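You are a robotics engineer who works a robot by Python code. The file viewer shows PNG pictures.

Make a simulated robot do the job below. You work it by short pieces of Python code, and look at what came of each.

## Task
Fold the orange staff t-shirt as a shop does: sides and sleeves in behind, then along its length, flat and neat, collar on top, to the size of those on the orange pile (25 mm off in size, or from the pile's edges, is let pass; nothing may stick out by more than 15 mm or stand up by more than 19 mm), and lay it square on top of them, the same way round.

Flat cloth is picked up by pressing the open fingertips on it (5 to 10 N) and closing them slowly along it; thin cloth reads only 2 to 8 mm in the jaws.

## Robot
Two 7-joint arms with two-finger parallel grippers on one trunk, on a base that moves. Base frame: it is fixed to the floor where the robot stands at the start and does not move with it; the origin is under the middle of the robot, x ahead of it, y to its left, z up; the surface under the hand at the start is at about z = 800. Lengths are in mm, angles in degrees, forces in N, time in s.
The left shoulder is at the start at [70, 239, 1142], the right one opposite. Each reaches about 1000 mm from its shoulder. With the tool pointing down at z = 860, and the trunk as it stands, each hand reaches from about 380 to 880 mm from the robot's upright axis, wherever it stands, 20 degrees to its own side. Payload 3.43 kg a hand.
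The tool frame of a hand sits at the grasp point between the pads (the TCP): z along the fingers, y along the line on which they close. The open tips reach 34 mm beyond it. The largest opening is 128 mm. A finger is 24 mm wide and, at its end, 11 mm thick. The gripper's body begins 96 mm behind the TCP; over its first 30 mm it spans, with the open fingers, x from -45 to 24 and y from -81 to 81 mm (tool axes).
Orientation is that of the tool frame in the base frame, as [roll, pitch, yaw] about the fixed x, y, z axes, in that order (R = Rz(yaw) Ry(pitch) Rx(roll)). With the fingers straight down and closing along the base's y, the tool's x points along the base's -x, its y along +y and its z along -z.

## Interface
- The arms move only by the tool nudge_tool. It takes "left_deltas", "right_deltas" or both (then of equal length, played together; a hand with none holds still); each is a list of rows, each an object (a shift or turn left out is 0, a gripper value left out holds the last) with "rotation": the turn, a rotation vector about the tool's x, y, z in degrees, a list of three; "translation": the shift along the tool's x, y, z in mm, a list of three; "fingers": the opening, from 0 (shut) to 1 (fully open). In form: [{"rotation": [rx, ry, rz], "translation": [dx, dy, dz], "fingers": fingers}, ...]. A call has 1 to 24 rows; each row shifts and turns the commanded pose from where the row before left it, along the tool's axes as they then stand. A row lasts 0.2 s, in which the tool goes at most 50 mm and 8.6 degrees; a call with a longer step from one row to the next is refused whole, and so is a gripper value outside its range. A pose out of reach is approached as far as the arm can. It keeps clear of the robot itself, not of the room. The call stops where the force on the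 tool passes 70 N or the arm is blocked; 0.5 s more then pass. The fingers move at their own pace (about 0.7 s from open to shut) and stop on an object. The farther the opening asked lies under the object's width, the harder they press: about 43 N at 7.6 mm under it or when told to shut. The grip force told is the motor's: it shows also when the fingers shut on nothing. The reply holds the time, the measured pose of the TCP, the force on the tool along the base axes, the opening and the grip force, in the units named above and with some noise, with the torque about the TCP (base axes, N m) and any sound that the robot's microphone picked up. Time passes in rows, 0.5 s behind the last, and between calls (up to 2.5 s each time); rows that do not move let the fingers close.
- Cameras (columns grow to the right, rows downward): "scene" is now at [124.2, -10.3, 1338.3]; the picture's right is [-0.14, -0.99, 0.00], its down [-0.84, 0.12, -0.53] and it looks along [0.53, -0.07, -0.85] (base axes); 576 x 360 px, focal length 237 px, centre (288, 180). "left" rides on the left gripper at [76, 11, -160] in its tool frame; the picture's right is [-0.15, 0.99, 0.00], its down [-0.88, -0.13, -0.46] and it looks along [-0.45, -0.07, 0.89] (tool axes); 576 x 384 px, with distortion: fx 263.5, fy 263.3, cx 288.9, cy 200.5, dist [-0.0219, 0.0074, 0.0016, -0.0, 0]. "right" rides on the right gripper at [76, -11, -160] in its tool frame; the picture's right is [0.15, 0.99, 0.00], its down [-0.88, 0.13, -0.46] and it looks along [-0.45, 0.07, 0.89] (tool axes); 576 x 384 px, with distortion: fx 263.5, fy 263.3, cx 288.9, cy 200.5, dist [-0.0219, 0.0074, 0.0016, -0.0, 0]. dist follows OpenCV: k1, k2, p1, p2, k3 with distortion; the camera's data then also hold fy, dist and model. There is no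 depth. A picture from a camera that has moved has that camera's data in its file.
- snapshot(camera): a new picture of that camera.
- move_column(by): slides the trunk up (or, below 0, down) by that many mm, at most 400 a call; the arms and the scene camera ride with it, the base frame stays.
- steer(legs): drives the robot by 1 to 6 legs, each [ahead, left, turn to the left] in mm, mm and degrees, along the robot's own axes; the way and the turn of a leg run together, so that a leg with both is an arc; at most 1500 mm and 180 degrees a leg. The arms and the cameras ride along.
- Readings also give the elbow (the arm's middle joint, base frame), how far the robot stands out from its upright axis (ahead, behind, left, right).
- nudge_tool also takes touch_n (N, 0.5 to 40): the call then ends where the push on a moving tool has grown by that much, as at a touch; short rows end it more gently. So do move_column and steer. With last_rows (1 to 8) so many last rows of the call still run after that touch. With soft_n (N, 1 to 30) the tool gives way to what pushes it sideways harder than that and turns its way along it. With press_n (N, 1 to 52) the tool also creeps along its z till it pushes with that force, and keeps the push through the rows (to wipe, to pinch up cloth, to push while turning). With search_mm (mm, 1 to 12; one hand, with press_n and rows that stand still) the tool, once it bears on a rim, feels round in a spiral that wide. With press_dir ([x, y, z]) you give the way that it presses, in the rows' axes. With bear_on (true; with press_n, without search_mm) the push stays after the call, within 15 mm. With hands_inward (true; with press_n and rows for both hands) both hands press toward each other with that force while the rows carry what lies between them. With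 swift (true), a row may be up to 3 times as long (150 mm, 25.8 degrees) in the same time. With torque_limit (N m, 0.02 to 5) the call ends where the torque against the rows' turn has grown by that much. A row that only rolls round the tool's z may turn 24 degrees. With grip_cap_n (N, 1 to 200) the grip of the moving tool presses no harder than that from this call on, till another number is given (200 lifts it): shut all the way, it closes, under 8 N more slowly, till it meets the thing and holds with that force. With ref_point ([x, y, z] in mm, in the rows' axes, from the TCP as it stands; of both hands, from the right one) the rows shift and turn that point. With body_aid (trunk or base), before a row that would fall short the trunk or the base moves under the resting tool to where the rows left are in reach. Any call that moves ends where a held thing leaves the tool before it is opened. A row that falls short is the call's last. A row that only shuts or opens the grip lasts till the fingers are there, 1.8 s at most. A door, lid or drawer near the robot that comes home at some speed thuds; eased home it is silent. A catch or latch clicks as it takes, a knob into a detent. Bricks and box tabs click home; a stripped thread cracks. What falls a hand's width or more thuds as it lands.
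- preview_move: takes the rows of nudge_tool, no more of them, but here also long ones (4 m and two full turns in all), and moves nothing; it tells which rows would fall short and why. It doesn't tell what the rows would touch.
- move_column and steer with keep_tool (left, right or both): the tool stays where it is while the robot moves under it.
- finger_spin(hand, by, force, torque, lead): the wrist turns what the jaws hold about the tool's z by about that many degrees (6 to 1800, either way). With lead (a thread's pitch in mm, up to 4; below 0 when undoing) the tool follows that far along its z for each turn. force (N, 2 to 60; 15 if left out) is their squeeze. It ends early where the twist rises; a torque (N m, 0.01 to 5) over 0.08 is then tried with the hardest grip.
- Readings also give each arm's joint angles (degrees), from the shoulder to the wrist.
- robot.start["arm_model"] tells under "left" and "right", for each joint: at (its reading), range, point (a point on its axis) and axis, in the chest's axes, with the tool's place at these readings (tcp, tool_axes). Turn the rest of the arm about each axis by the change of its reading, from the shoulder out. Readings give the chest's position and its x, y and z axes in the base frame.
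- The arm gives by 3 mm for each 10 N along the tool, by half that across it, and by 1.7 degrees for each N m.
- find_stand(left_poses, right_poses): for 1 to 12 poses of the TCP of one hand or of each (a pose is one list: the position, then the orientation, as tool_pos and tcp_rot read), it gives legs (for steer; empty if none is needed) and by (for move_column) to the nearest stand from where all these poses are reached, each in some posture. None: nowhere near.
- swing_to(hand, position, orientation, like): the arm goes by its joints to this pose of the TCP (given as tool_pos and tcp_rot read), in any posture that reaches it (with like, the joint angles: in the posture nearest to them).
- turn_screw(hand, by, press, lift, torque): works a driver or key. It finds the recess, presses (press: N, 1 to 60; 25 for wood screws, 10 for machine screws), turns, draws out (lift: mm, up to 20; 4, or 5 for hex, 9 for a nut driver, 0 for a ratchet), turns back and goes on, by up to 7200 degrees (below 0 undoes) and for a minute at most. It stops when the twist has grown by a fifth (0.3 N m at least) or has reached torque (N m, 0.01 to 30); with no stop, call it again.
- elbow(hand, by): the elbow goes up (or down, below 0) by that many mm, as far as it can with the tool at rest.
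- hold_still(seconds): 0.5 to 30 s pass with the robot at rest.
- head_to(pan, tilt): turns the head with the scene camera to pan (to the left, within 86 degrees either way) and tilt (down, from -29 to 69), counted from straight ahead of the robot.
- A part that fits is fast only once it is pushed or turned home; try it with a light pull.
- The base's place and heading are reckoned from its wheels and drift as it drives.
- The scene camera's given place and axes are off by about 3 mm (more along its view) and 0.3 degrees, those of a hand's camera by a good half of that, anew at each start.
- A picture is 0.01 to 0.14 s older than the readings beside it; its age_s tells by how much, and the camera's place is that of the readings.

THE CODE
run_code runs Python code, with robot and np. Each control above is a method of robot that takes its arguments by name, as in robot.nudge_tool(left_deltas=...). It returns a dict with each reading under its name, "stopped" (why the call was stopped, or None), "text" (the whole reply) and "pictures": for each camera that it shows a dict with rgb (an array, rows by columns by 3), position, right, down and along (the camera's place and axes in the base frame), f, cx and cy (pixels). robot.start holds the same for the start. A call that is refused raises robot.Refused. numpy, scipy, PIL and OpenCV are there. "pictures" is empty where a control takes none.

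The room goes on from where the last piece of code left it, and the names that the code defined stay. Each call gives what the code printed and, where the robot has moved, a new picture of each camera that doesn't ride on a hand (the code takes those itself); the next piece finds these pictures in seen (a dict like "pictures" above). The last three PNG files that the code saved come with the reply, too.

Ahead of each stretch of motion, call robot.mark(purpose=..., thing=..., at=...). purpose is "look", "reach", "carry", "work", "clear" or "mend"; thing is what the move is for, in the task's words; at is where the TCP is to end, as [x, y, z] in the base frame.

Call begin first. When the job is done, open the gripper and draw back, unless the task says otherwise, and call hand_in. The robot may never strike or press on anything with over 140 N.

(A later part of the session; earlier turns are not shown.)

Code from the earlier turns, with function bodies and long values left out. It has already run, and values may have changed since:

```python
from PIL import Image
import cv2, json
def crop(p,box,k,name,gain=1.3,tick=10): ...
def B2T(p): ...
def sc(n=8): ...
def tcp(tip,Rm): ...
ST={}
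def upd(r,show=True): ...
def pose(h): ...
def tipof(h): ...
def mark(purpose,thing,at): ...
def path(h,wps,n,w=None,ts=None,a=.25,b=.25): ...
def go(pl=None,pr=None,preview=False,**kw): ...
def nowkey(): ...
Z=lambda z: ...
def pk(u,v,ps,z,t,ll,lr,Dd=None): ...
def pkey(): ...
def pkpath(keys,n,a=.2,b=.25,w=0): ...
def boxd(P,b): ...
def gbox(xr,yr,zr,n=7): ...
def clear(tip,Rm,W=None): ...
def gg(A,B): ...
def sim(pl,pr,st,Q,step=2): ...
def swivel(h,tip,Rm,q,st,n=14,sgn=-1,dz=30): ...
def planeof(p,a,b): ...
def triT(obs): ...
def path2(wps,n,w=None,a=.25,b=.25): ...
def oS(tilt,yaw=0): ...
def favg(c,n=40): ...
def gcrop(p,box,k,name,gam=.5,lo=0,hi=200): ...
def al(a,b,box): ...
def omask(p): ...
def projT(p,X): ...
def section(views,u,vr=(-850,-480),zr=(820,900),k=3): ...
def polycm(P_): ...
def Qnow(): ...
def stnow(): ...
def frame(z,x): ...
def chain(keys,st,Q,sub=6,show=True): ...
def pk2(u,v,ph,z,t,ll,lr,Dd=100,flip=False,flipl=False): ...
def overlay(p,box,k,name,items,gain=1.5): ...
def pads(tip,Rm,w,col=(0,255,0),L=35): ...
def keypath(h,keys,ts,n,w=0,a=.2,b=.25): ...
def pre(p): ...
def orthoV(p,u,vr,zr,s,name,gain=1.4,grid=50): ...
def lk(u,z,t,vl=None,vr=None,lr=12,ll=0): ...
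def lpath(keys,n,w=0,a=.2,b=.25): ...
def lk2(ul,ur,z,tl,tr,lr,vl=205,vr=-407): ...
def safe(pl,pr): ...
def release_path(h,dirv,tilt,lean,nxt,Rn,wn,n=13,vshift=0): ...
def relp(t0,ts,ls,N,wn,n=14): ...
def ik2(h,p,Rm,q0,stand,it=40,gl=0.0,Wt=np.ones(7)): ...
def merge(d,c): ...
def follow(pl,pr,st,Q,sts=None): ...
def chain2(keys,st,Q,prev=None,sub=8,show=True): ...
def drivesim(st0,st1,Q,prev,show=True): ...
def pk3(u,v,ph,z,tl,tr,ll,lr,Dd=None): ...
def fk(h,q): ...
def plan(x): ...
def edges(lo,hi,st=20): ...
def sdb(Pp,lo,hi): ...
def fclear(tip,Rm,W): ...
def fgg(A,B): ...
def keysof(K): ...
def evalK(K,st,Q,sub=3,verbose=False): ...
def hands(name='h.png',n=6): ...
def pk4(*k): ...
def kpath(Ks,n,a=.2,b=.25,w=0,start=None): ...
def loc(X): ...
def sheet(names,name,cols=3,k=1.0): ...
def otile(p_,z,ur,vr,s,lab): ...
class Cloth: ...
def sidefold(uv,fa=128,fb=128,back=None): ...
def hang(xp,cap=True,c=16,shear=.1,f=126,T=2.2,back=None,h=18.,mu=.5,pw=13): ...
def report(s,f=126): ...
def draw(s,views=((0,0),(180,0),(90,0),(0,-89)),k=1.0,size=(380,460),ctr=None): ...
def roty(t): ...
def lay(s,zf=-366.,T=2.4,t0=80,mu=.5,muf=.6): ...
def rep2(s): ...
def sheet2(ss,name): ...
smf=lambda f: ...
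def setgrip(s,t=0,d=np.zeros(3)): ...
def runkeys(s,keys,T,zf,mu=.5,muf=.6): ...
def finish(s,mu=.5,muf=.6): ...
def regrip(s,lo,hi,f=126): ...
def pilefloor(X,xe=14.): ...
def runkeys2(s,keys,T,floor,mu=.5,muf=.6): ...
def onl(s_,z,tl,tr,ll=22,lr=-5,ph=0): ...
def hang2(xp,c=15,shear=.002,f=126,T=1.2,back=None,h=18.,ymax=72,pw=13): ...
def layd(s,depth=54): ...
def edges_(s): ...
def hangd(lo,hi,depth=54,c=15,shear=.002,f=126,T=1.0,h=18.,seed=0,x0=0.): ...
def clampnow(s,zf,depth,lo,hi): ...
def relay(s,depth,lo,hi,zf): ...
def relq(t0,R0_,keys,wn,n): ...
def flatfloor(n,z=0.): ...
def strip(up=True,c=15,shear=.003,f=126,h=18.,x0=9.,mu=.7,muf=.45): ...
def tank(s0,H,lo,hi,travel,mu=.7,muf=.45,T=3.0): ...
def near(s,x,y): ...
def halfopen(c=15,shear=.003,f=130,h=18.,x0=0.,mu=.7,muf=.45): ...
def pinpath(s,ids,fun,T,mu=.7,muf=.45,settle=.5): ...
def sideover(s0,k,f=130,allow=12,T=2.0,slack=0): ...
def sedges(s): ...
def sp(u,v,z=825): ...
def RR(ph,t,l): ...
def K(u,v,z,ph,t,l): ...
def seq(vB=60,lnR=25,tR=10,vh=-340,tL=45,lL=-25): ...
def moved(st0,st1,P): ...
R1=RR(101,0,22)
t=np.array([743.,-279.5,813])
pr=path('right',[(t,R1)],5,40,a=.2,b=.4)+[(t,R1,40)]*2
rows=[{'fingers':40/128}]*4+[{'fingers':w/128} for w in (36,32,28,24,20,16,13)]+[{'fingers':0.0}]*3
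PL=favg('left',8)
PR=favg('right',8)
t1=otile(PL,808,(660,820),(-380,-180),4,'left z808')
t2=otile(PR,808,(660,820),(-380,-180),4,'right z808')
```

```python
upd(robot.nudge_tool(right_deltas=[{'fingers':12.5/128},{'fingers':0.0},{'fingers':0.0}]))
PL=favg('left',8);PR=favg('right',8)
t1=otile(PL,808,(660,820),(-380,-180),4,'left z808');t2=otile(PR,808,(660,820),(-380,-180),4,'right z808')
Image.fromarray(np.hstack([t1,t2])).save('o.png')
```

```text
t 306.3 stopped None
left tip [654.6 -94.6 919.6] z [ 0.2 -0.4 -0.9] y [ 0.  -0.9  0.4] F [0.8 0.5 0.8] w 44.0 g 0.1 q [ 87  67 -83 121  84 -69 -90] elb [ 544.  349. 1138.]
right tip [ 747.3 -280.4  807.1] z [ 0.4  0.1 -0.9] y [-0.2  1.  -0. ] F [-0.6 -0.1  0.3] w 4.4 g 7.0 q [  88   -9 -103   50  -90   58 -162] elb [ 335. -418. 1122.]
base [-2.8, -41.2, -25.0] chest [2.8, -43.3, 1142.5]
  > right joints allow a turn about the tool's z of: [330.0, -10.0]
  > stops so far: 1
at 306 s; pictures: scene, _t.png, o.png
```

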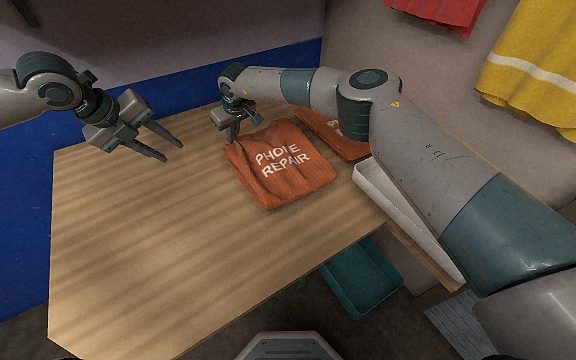

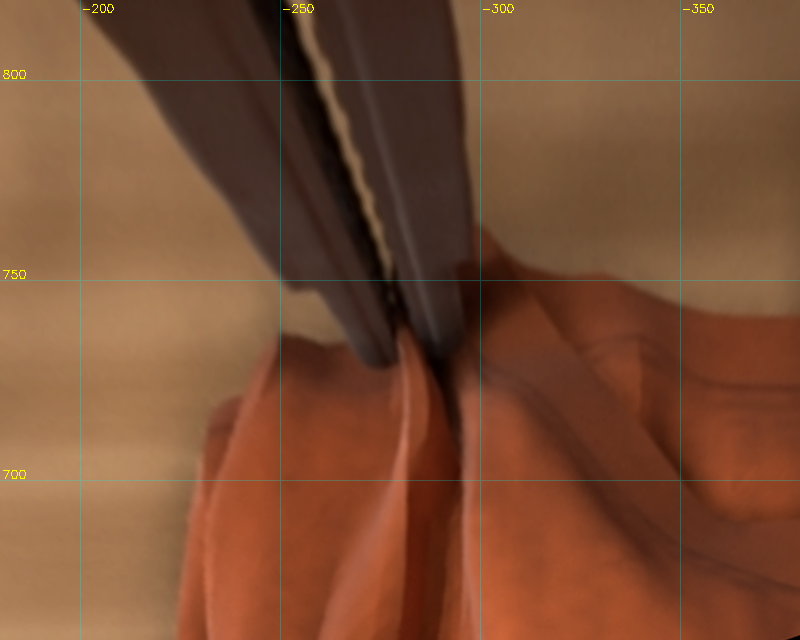

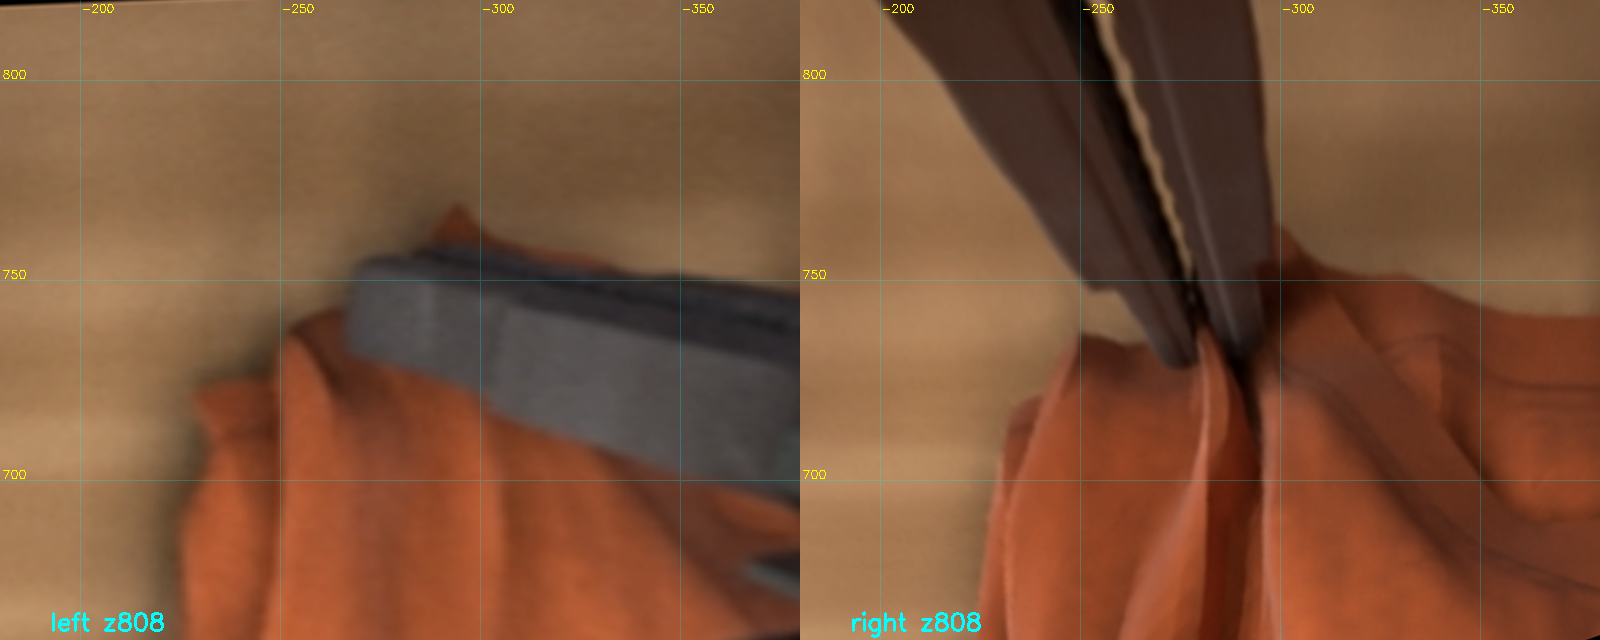

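```python
R1=pose('right')[1]
pr=path('right',[(tipof('right')+[-3,-2,14],R1)],3,0,a=.4,b=.3)
if safe(None,pr):
    mark('work','orange staff t-shirt',tcp([500,-400,1040],RR(0,10,0)))
    go(None,pr,grip_cap_n=200)
PL=favg('left',8);PR=favg('right',8)
im=np.hstack([PL['rgb'],PR['rgb']]);Image.fromarray(np.clip(cv2.resize(im,None,fx=1.5,fy=1.5,interpolation=cv2.INTER_CUBIC)*1.2,0,255).astype(np.uint8)).save('h.png')
```

```text
max step {'right_deltas': (np.float64(6.4), np.float64(0.0))}
every row is in reach
max step {'right_deltas': (np.float64(6.4), np.float64(0.0))}
t 307.5 stopped None
left tip [654.7 -94.6 919.5] z [ 0.2 -0.4 -0.9] y [ 0.  -0.9  0.4] F [1.2 1.3 1.2] w 44.0 g 0.1 q [ 87  67 -83 121  84 -69 -90] elb [ 544.  349. 1138.]
right tip [ 744.2 -281.   816. ] z [ 0.4  0.1 -0.9] y [-0.2  1.  -0. ] F [-0.1  0.1  0.1] w 4.1 g 6.0 q [  89   -8 -103   51  -90   59 -161] elb [ 333. -423. 1129.]
base [-2.8, -41.2, -25.0] chest [3.0, -43.3, 1142.5]
  > right joints allow a turn about the tool's z of: [330.0, -10.0]
  > stops so far: 1
at 308 s; pictures: scene, h.png
```

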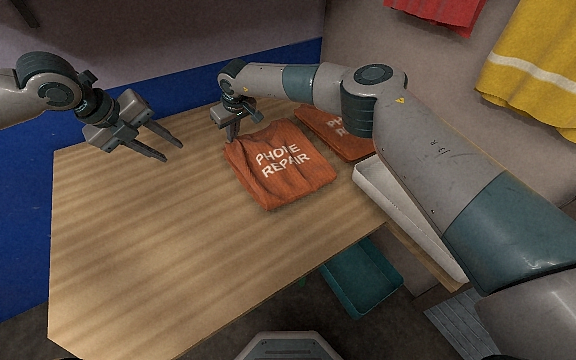

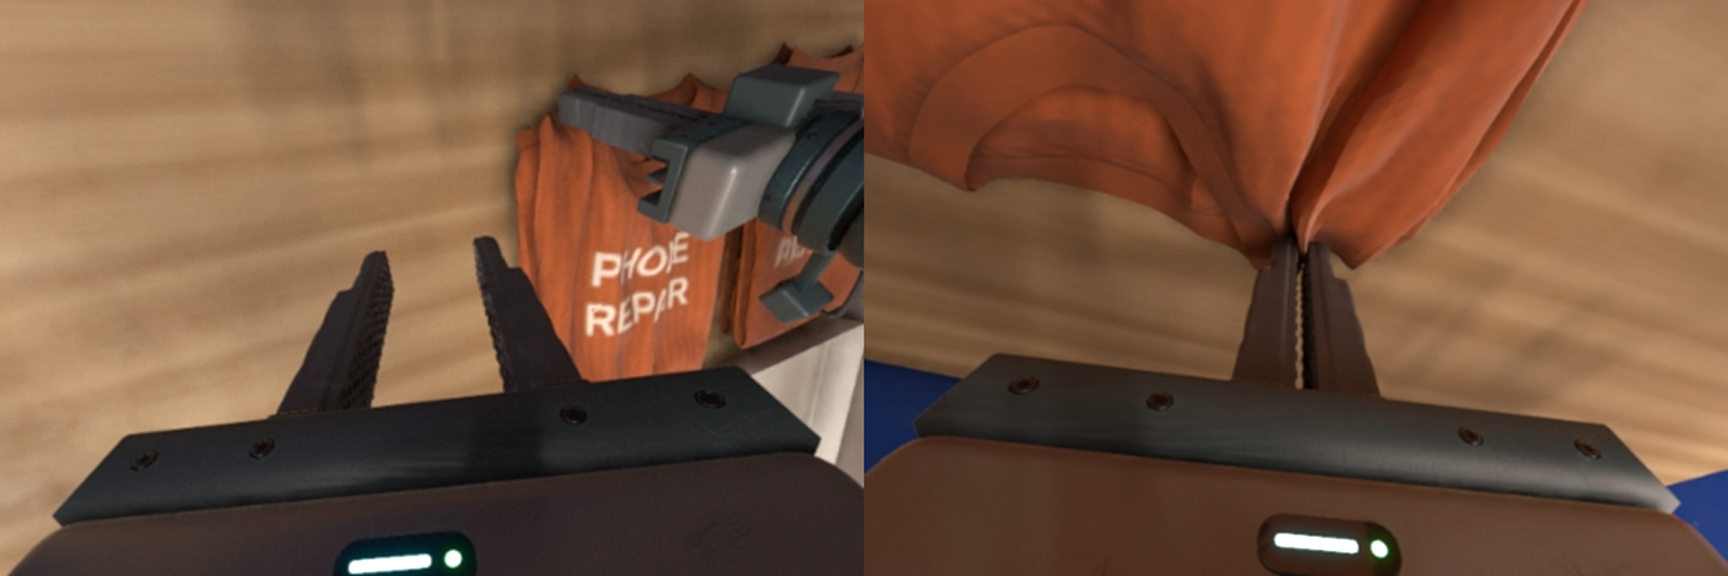

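```python
upd(robot.nudge_tool(right_deltas=[{'translation':[0,0,-1],'fingers':0.0},{'fingers':0.0}],grip_cap_n=40))
```

```text
t 308.6 stopped None
left tip [654.7 -94.7 919.6] z [ 0.2 -0.4 -0.9] y [ 0.  -0.9  0.4] F [1.4 1.5 1.2] w 44.0 g 0.0 q [ 87  67 -83 121  84 -69 -90] elb [ 544.  349. 1138.]
right tip [ 743.4 -281.3  817.5] z [ 0.4  0.1 -0.9] y [-0.2  1.  -0. ] F [-1.   0.1 -0.5] w 4.1 g 6.6 q [  89   -8 -103   52  -90   59 -161] elb [ 332. -425. 1130.]
base [-2.8, -41.2, -25.0] chest [3.0, -43.4, 1142.5]
  > right joints allow a turn about the tool's z of: [330.0, -10.0]
  > stops so far: 1
at 309 s; pictures: scene
```

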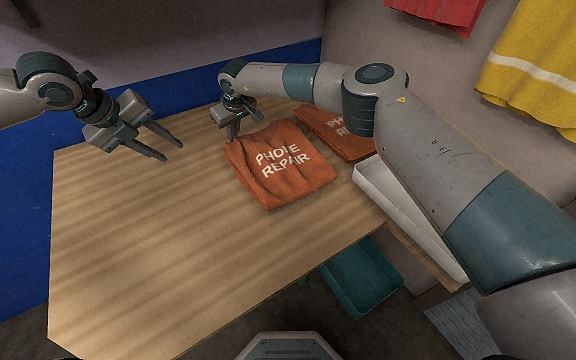

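```python
rows=[{'translation':[0,0,5]},{'translation':[0,0,5]},{},{},{'fingers':7.5/128},{'fingers':0.0},{'fingers':0.0}]
upd(robot.nudge_tool(right_deltas=rows,press_n=6,grip_cap_n=200))
PL=favg('left',8);PR=favg('right',8)
im=np.hstack([PL['rgb'],PR['rgb']]);Image.fromarray(np.clip(cv2.resize(im,None,fx=1.5,fy=1.5,interpolation=cv2.INTER_CUBIC)*1.2,0,255).astype(np.uint8)).save('h.png')
```

```text
t 310.9 stopped None
left tip [654.8 -94.2 920.1] z [ 0.2 -0.4 -0.9] y [ 0.  -0.9  0.4] F [1.4 1.3 0.9] w 44.0 g 0.2 q [ 87  67 -83 120  84 -69 -91] elb [ 544.  349. 1138.]
right tip [ 748.9 -280.4  806.5] z [ 0.4  0.1 -0.9] y [-0.2  1.  -0. ] F [-1.3  0.6  6.6] w 3.3 g 29.4 q [  88   -9 -103   49  -90   58 -162] elb [ 335. -418. 1120.]
base [-2.9, -41.2, -25.0] chest [2.0, -43.1, 1142.6]
  > right joints allow a turn about the tool's z of: [330.0, 0.0]
  > stops so far: 1
at 311 s; pictures: scene, h.png
```

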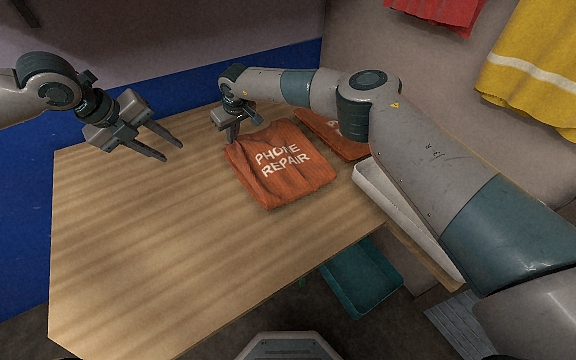

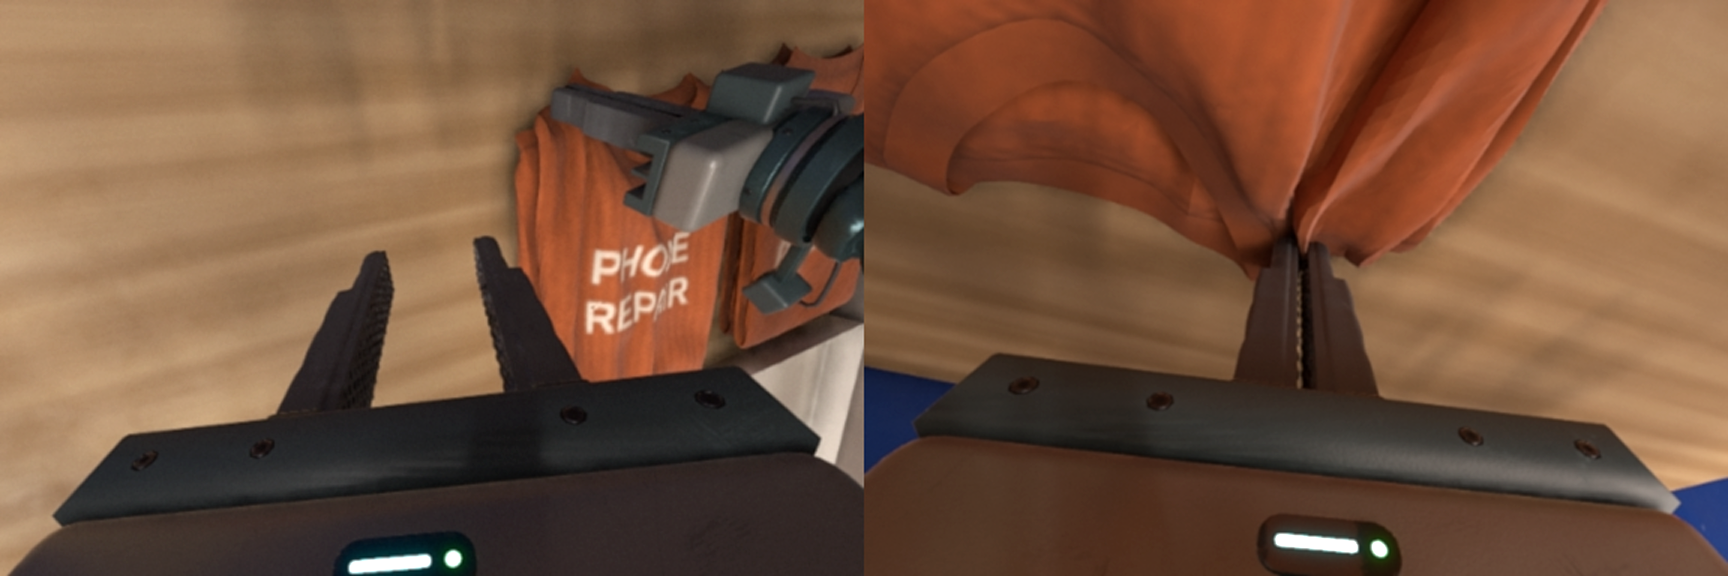

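```python
Wt_=K(505,-400,1040,35,0,10)
pr=path('right',[K(722,-290,865,96,0,22),K(630,-345,975,68,0,17),Wt_],17,0,a=.25,b=.3)
pl=[(tipof('left'),pose('left')[1],44)]*17
Q,r=follow(pl,pr,stnow(),Qnow());print(r)
if safe(None,pr):
    mark('work','orange staff t-shirt',tcp(*Wt_))
    go(None,pr)
PL=favg('left',16);PR=favg('right',8);PSf=sc(10)
im=np.hstack([PL['rgb'],PR['rgb']]);Image.fromarray(np.clip(cv2.resize(im,None,fx=1.5,fy=1.5,interpolation=cv2.INTER_CUBIC)*1.2,0,255).astype(np.uint8)).save('h.png')
crop(PSf,(170,60,400,240),6,'s.png',1.25)
gcrop(PL,(320,40,576,280),5,'c.png',.7,0,220)
```

```text
{'err': 0, 'L': [87, 67, -83, 120, 84, -69, -91], 'eL': [546, 348, 1137], 'cL': {}, 'R': [116, 17, -103, 93, -75, 85, -84], 'eR': [202, -556, 1325], 'cR': {}, 'gg': 101, 'ad': 318}
max step {'right_deltas': (np.float64(29.1), np.float64(5.7))}
every row is in reach
max step {'right_deltas': (np.float64(29.1), np.float64(5.7))}
t 315.0 stopped None
left tip [655.3 -94.3 919.8] z [ 0.2 -0.4 -0.9] y [ 0.  -0.9  0.4] F [1.  1.6 1.2] w 44.0 g 0.1 q [ 87  68 -83 120  84 -69 -91] elb [ 543.  350. 1138.]
right tip [ 504.8 -399.4 1037.7] z [ 0.1 -0.1 -1. ] y [ 0.8  0.6 -0. ] F [-1.9 -1.4 -4.5] w 3.3 g 28.8 q [ 117   16 -103   94  -75   86  -83] elb [ 202. -559. 1325.]
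base [-2.8, -41.2, -25.0] chest [2.4, -43.9, 1142.5]
  > right joints allow a turn about the tool's z of: [280.0, -90.0]
  > stops so far: 1
at 316 s; pictures: scene, h.png, s.png, c.png
```

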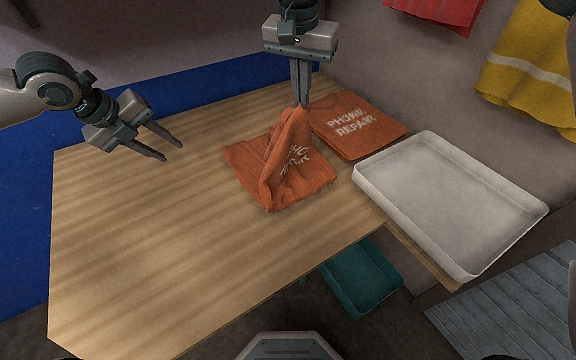

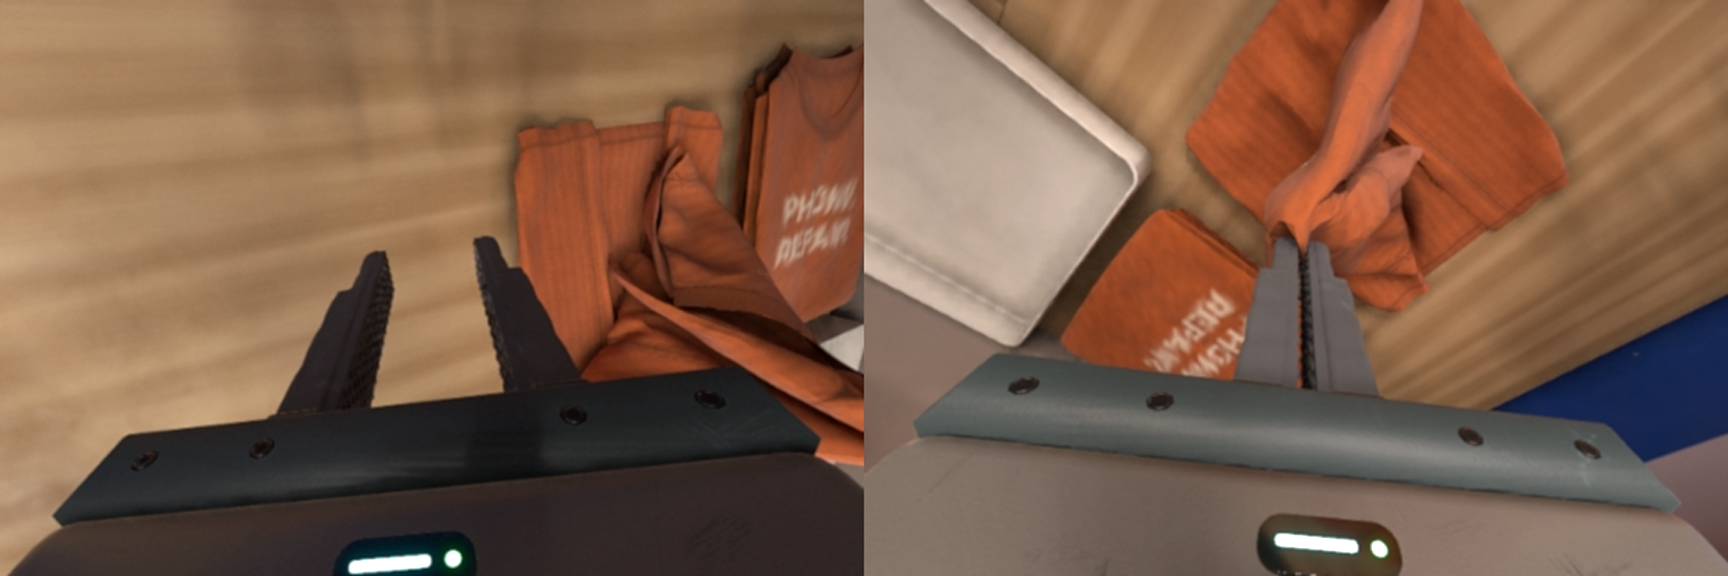

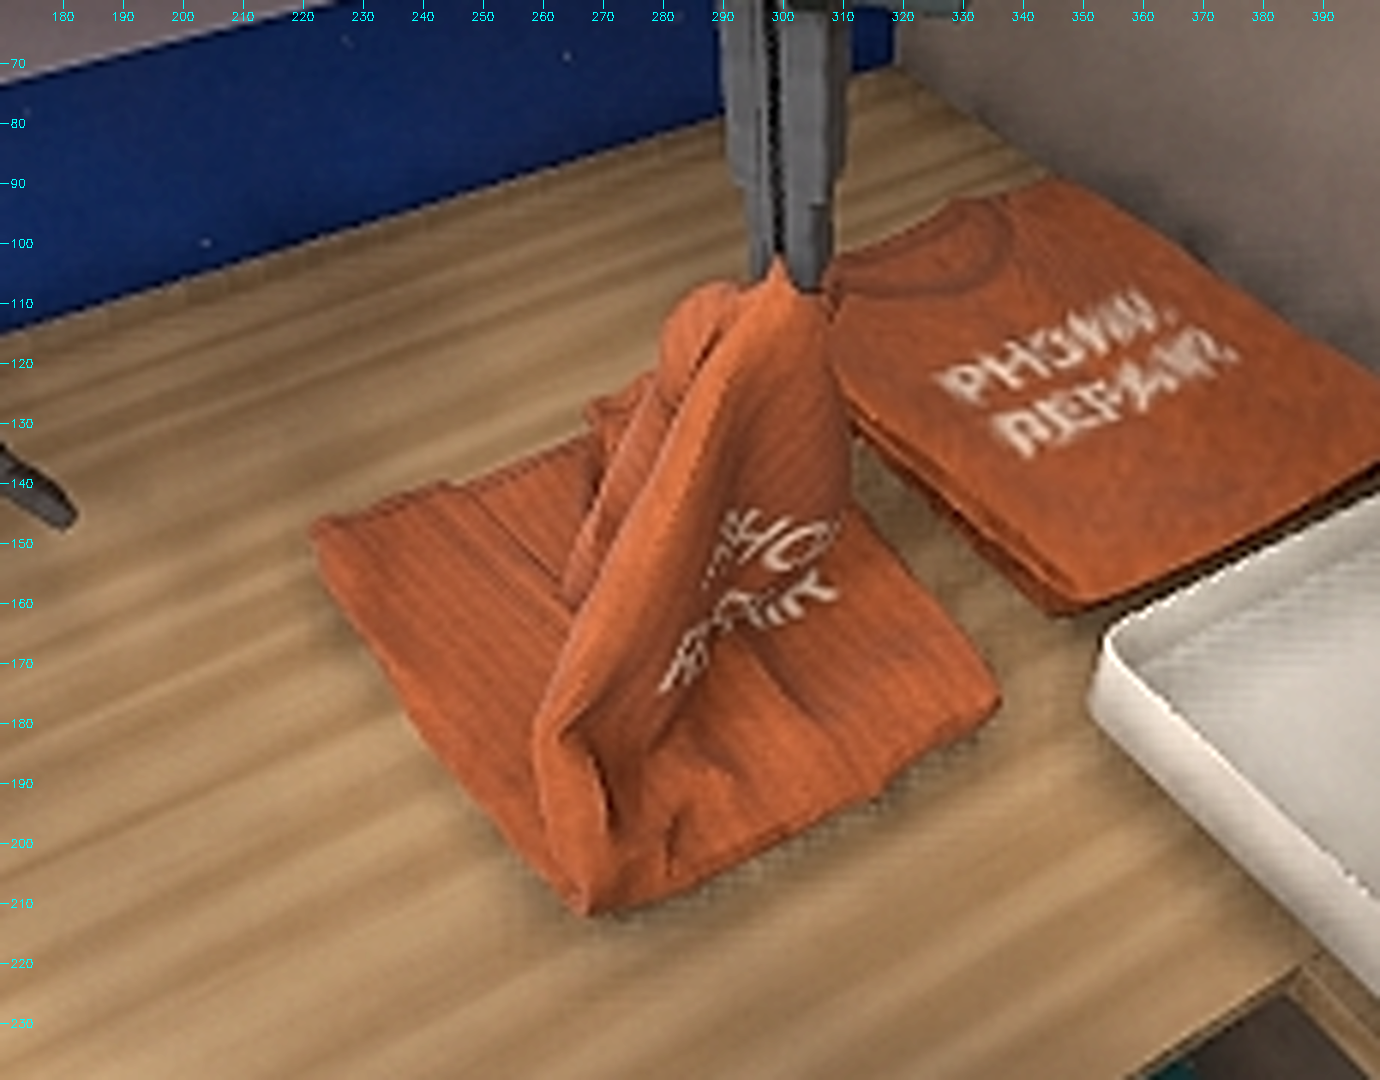

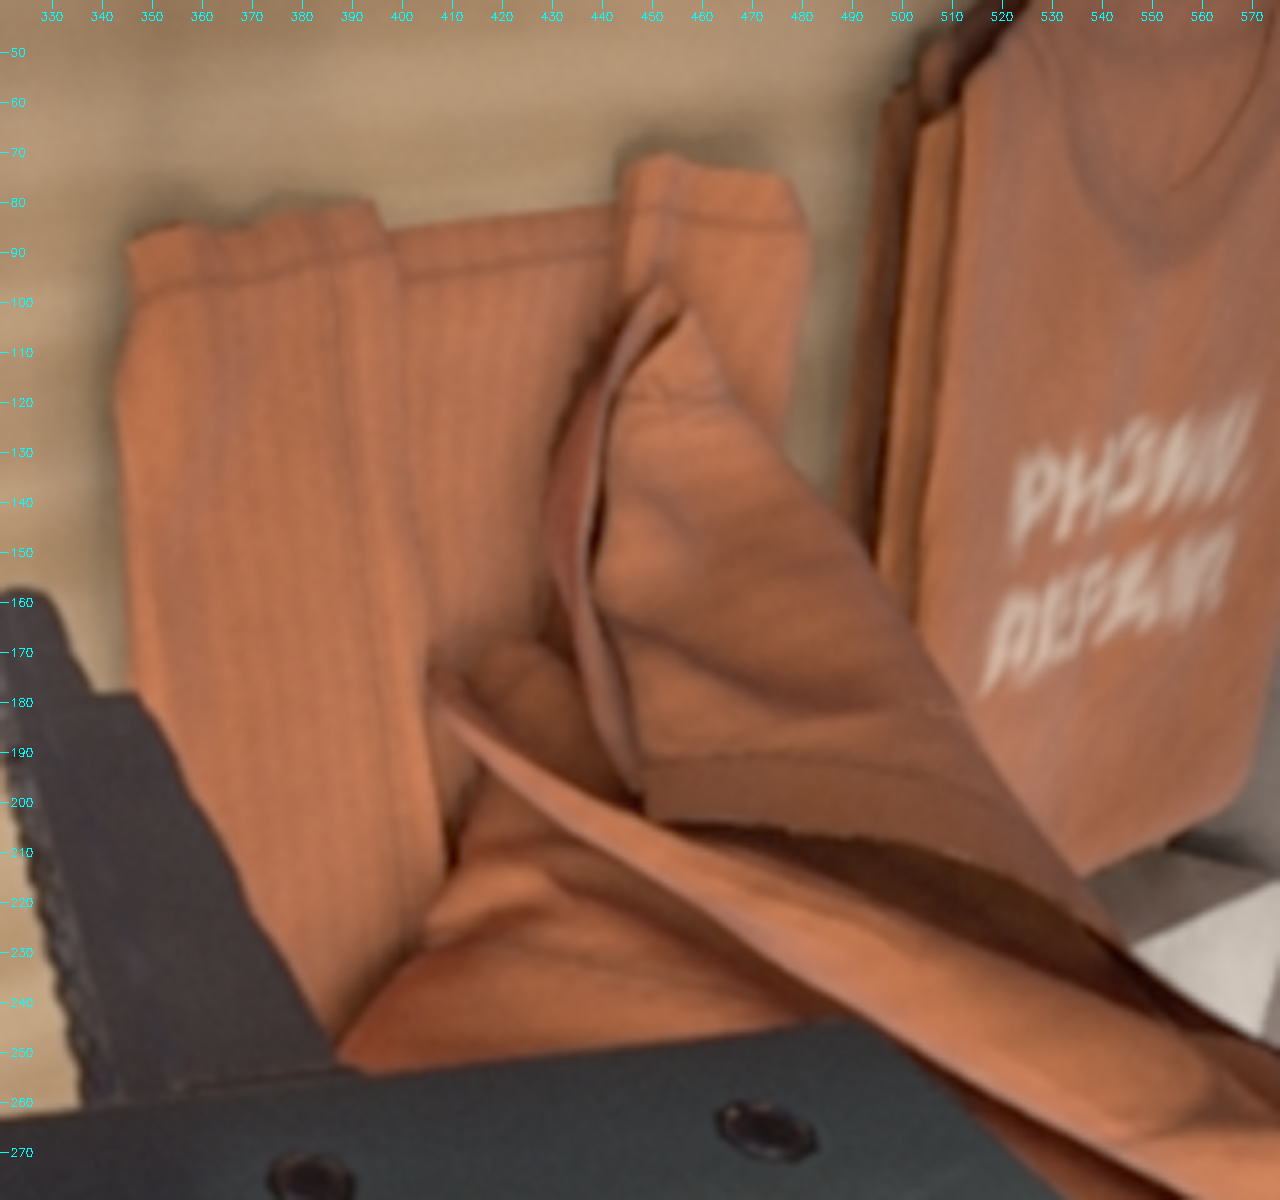

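```python
t1=otile(PL,808,(560,780),(-520,-200),2.8,'left z808');t2=otile(PR,808,(560,780),(-520,-200),2.8,'right z808')
Image.fromarray(np.hstack([t1,t2])).save('o.png')
gcrop(PR,(330,40,490,220),7,'c.png',.7,0,220)
print(B2T(PL['position']),B2T(PR['position']))
```

```text
[ 699.9  -17.2 1108.2] [ 433.2 -317.  1215. ]
at 316 s; pictures: _t.png, o.png, c.png
```

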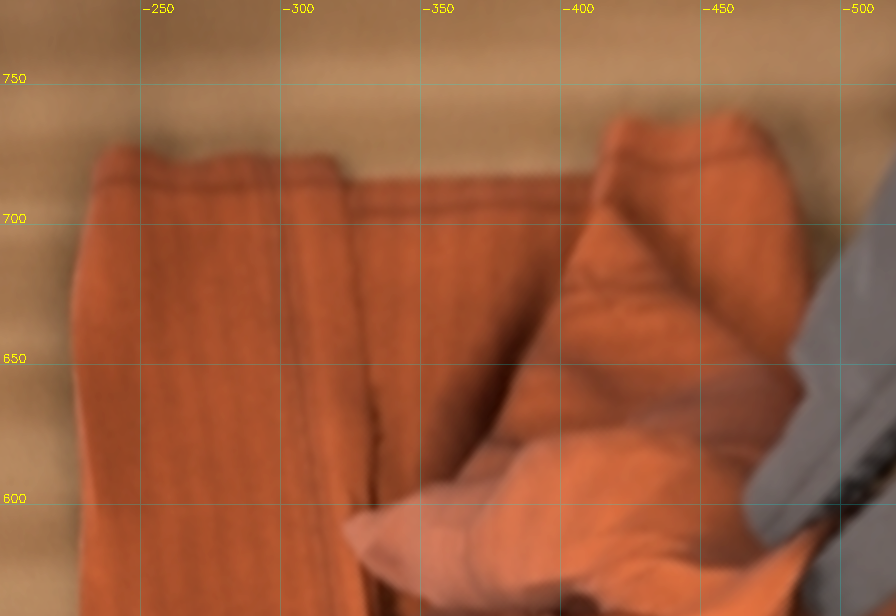

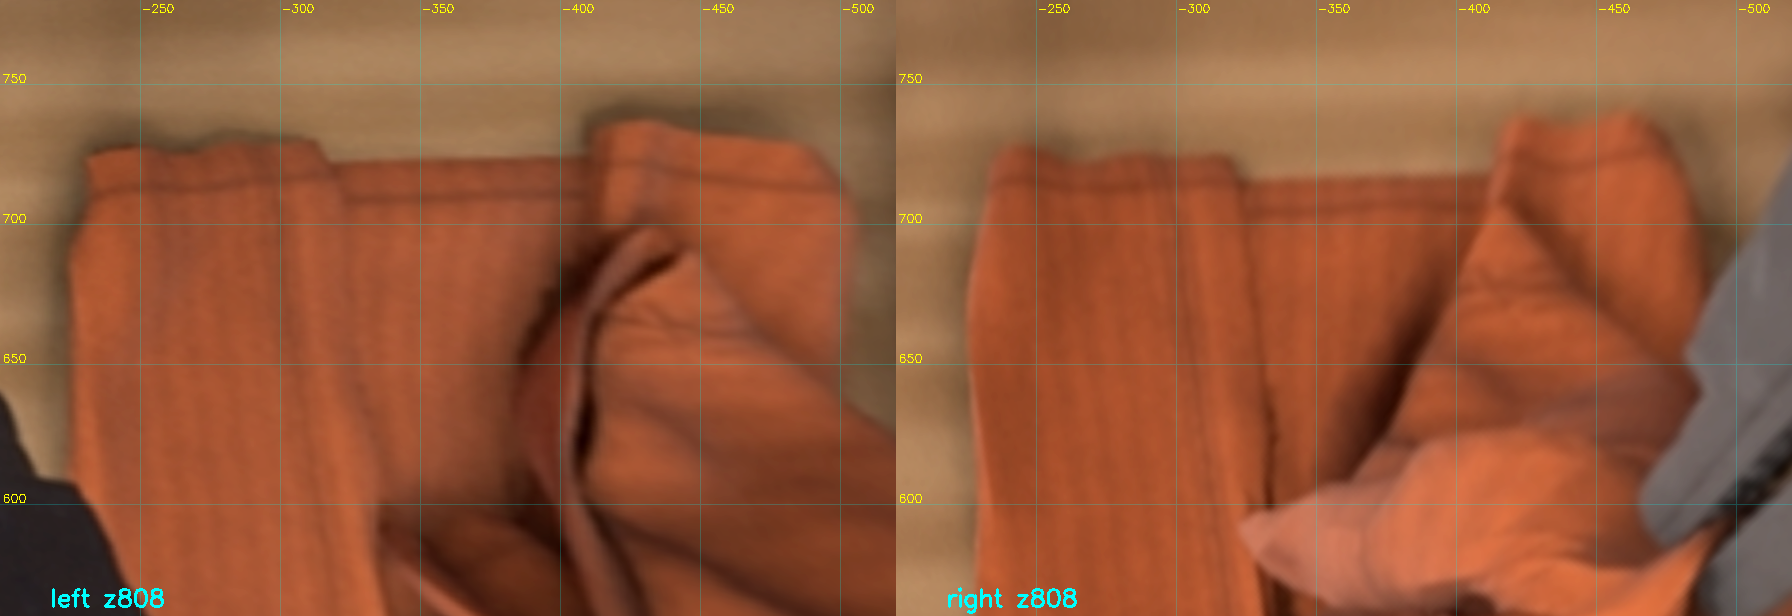

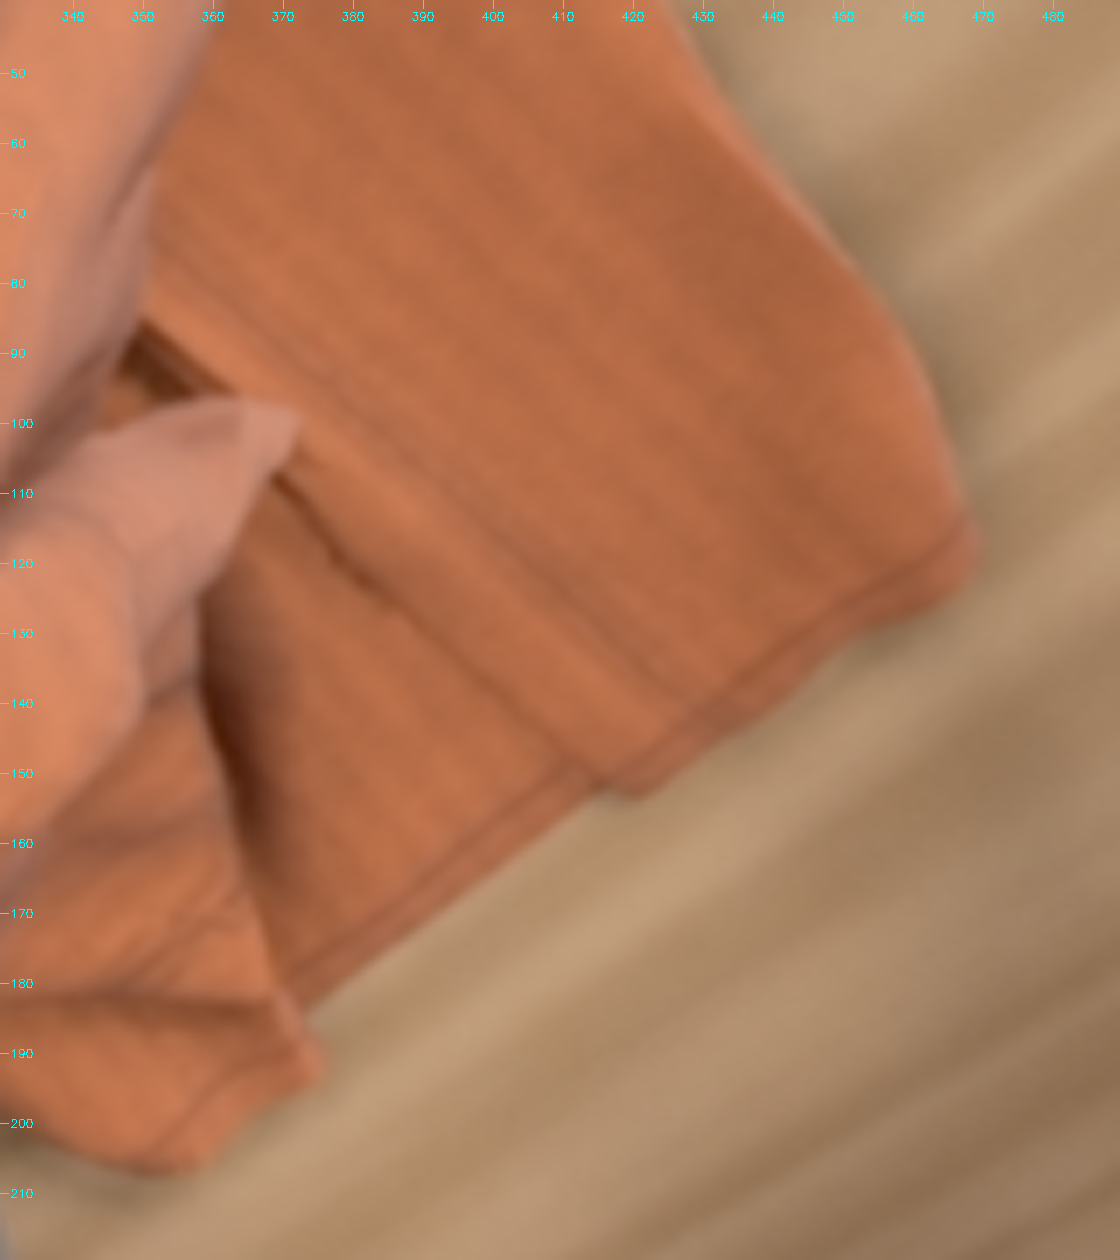

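```python
RL1=RR(-90,6,-15)
pl=path('left',[K(688,-208,868,-90,12,-13),(np.array([700.,-240,830]),RL1),(np.array([704.,-242,813]),RL1)],12,36,a=.25,b=.4)
pr=[(tipof('right'),pose('right')[1],0)]*12
Q,r=follow(pl,pr,stnow(),Qnow());print(r)
if safe(pl,None):
    mark('reach','hem of the orange staff t-shirt',tcp([704,-250,808],RL1))
    go(pl,None)
PL=favg('left',10);PR=favg('right',10)
t1=otile(PL,808,(620,780),(-360,-160),4,'left z808');t2=otile(PR,808,(620,780),(-360,-160),4,'right z808')
Image.fromarray(np.hstack([t1,t2])).save('o.png')
```

```text
{'err': 0, 'L': [85, 35, -93, 94, 70, -79, -86], 'eL': [606, 120, 1109], 'cL': {}, 'R': [116, 16, -103, 92, -75, 86, -84], 'eR': [204, -556, 1322], 'cR': {}, 'gg': 126, 'ad': 299}
max step {'left_deltas': (np.float64(23.0), np.float64(2.6))}
every row is in reach
max step {'left_deltas': (np.float64(23.0), np.float64(2.6))}
t 318.6 stopped None
left tip [ 703.3 -242.5  813.4] z [ 0.3 -0.1 -1. ] y [-0.  -1.   0.1] F [0.2 1.6 1.9] w 35.9 g 0.1 q [ 85  36 -93  95  70 -79 -86] elb [ 606.  123. 1110.]
right tip [ 504.4 -399.9 1037.7] z [ 0.1 -0.1 -1. ] y [ 0.8  0.6 -0. ] F [-1.7 -1.2 -4.3] w 3.3 g 28.9 q [ 117   16 -103   94  -75   86  -83] elb [ 201. -559. 1325.]
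base [-2.8, -41.2, -25.0] chest [2.7, -45.2, 1142.4]
  > left joints allow a turn about the tool's z of: [90.0, -280.0]
  > stops so far: 1
at 319 s; pictures: scene, _t.png, o.png
```

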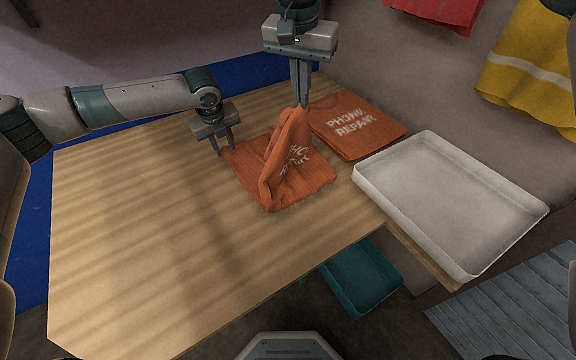

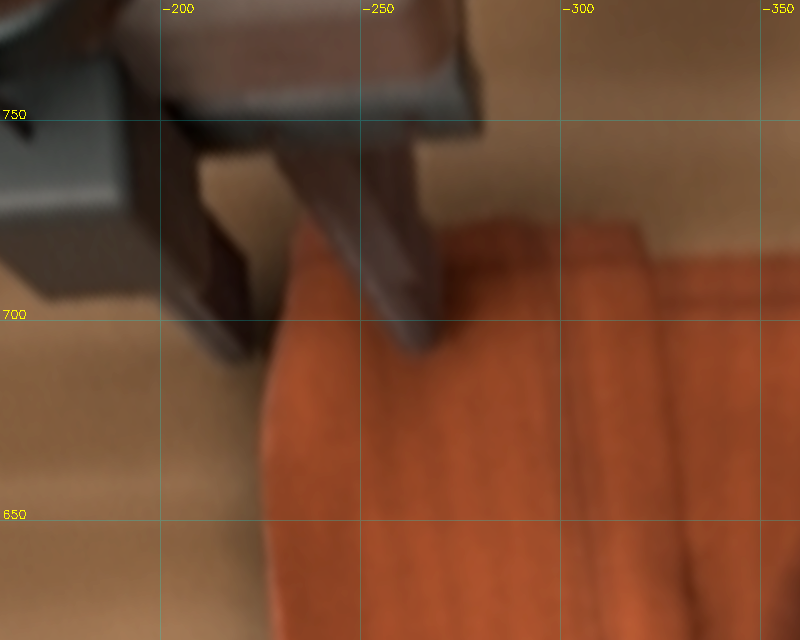

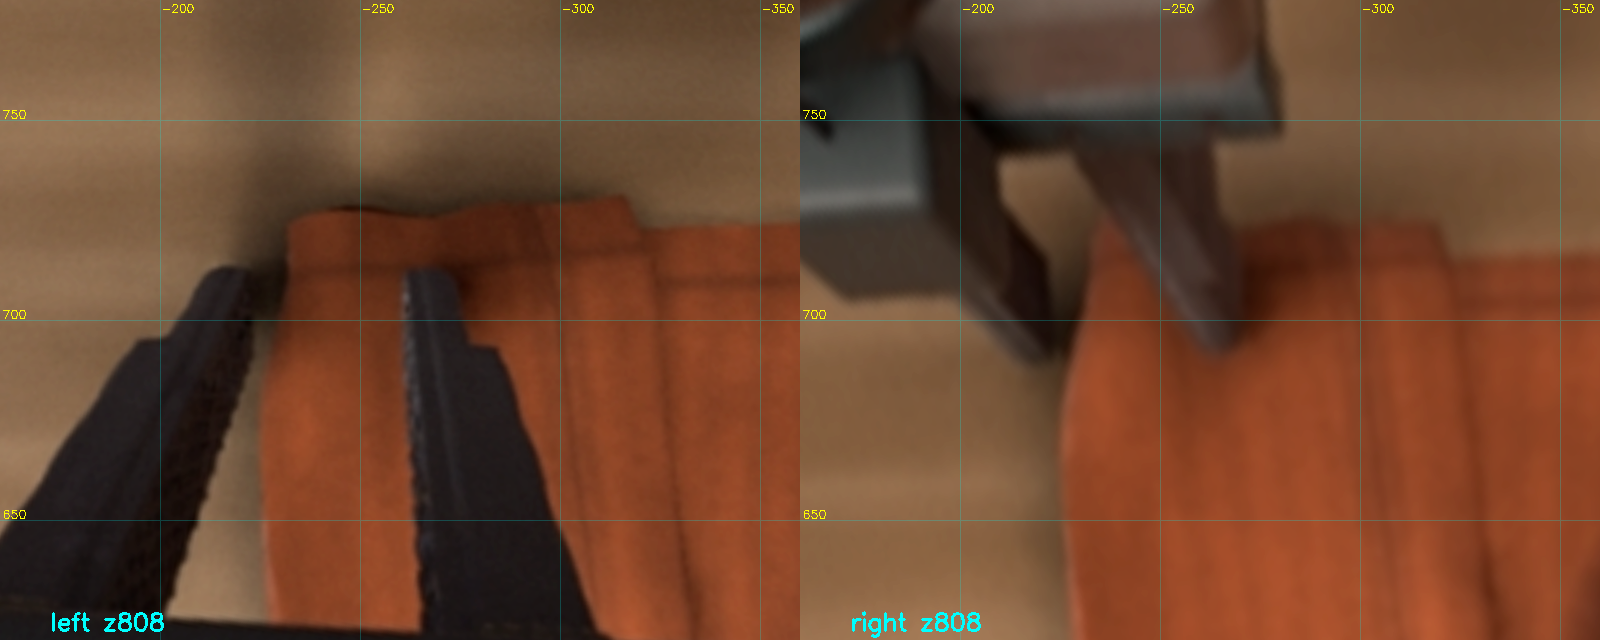

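```python
rows=[{'translation':[0,0,4],'fingers':36/128}]+[{'fingers':36/128}]*3
w0=36
for w in (32,28,24,20,16,12,8.5):
    rows.append({'translation':[0,(w0-w)/2,0],'fingers':w/128});w0=w
rows+=[{'fingers':8.5/128},{'fingers':0.0},{'fingers':0.0}]
upd(robot.nudge_tool(left_deltas=rows,press_n=7))
PL=favg('left',10);PR=favg('right',10)
t1=otile(PL,808,(620,780),(-360,-160),4,'left z808');t2=otile(PR,808,(620,780),(-360,-160),4,'right z808')
Image.fromarray(np.hstack([t1,t2])).save('o.png')
```

```text
t 322.2 stopped None
left tip [ 706.4 -257.2  806.2] z [ 0.3 -0.1 -1. ] y [-0.  -1.   0.1] F [-0.5  1.9  7.3] w 4.4 g 40.9 q [ 84  34 -93  92  70 -79 -86] elb [ 605.  107. 1104.]
right tip [ 504.1 -399.8 1037.8] z [ 0.1 -0.1 -1. ] y [ 0.8  0.6 -0. ] F [-1.4 -1.8 -3.8] w 3.3 g 29.6 q [ 117   16 -103   94  -75   86  -83] elb [ 202. -559. 1325.]
base [-2.8, -41.2, -25.0] chest [2.0, -45.0, 1142.4]
  > left joints allow a turn about the tool's z of: [90.0, -290.0]
  > stops so far: 1
at 322 s; pictures: scene, _t.png, o.png
```

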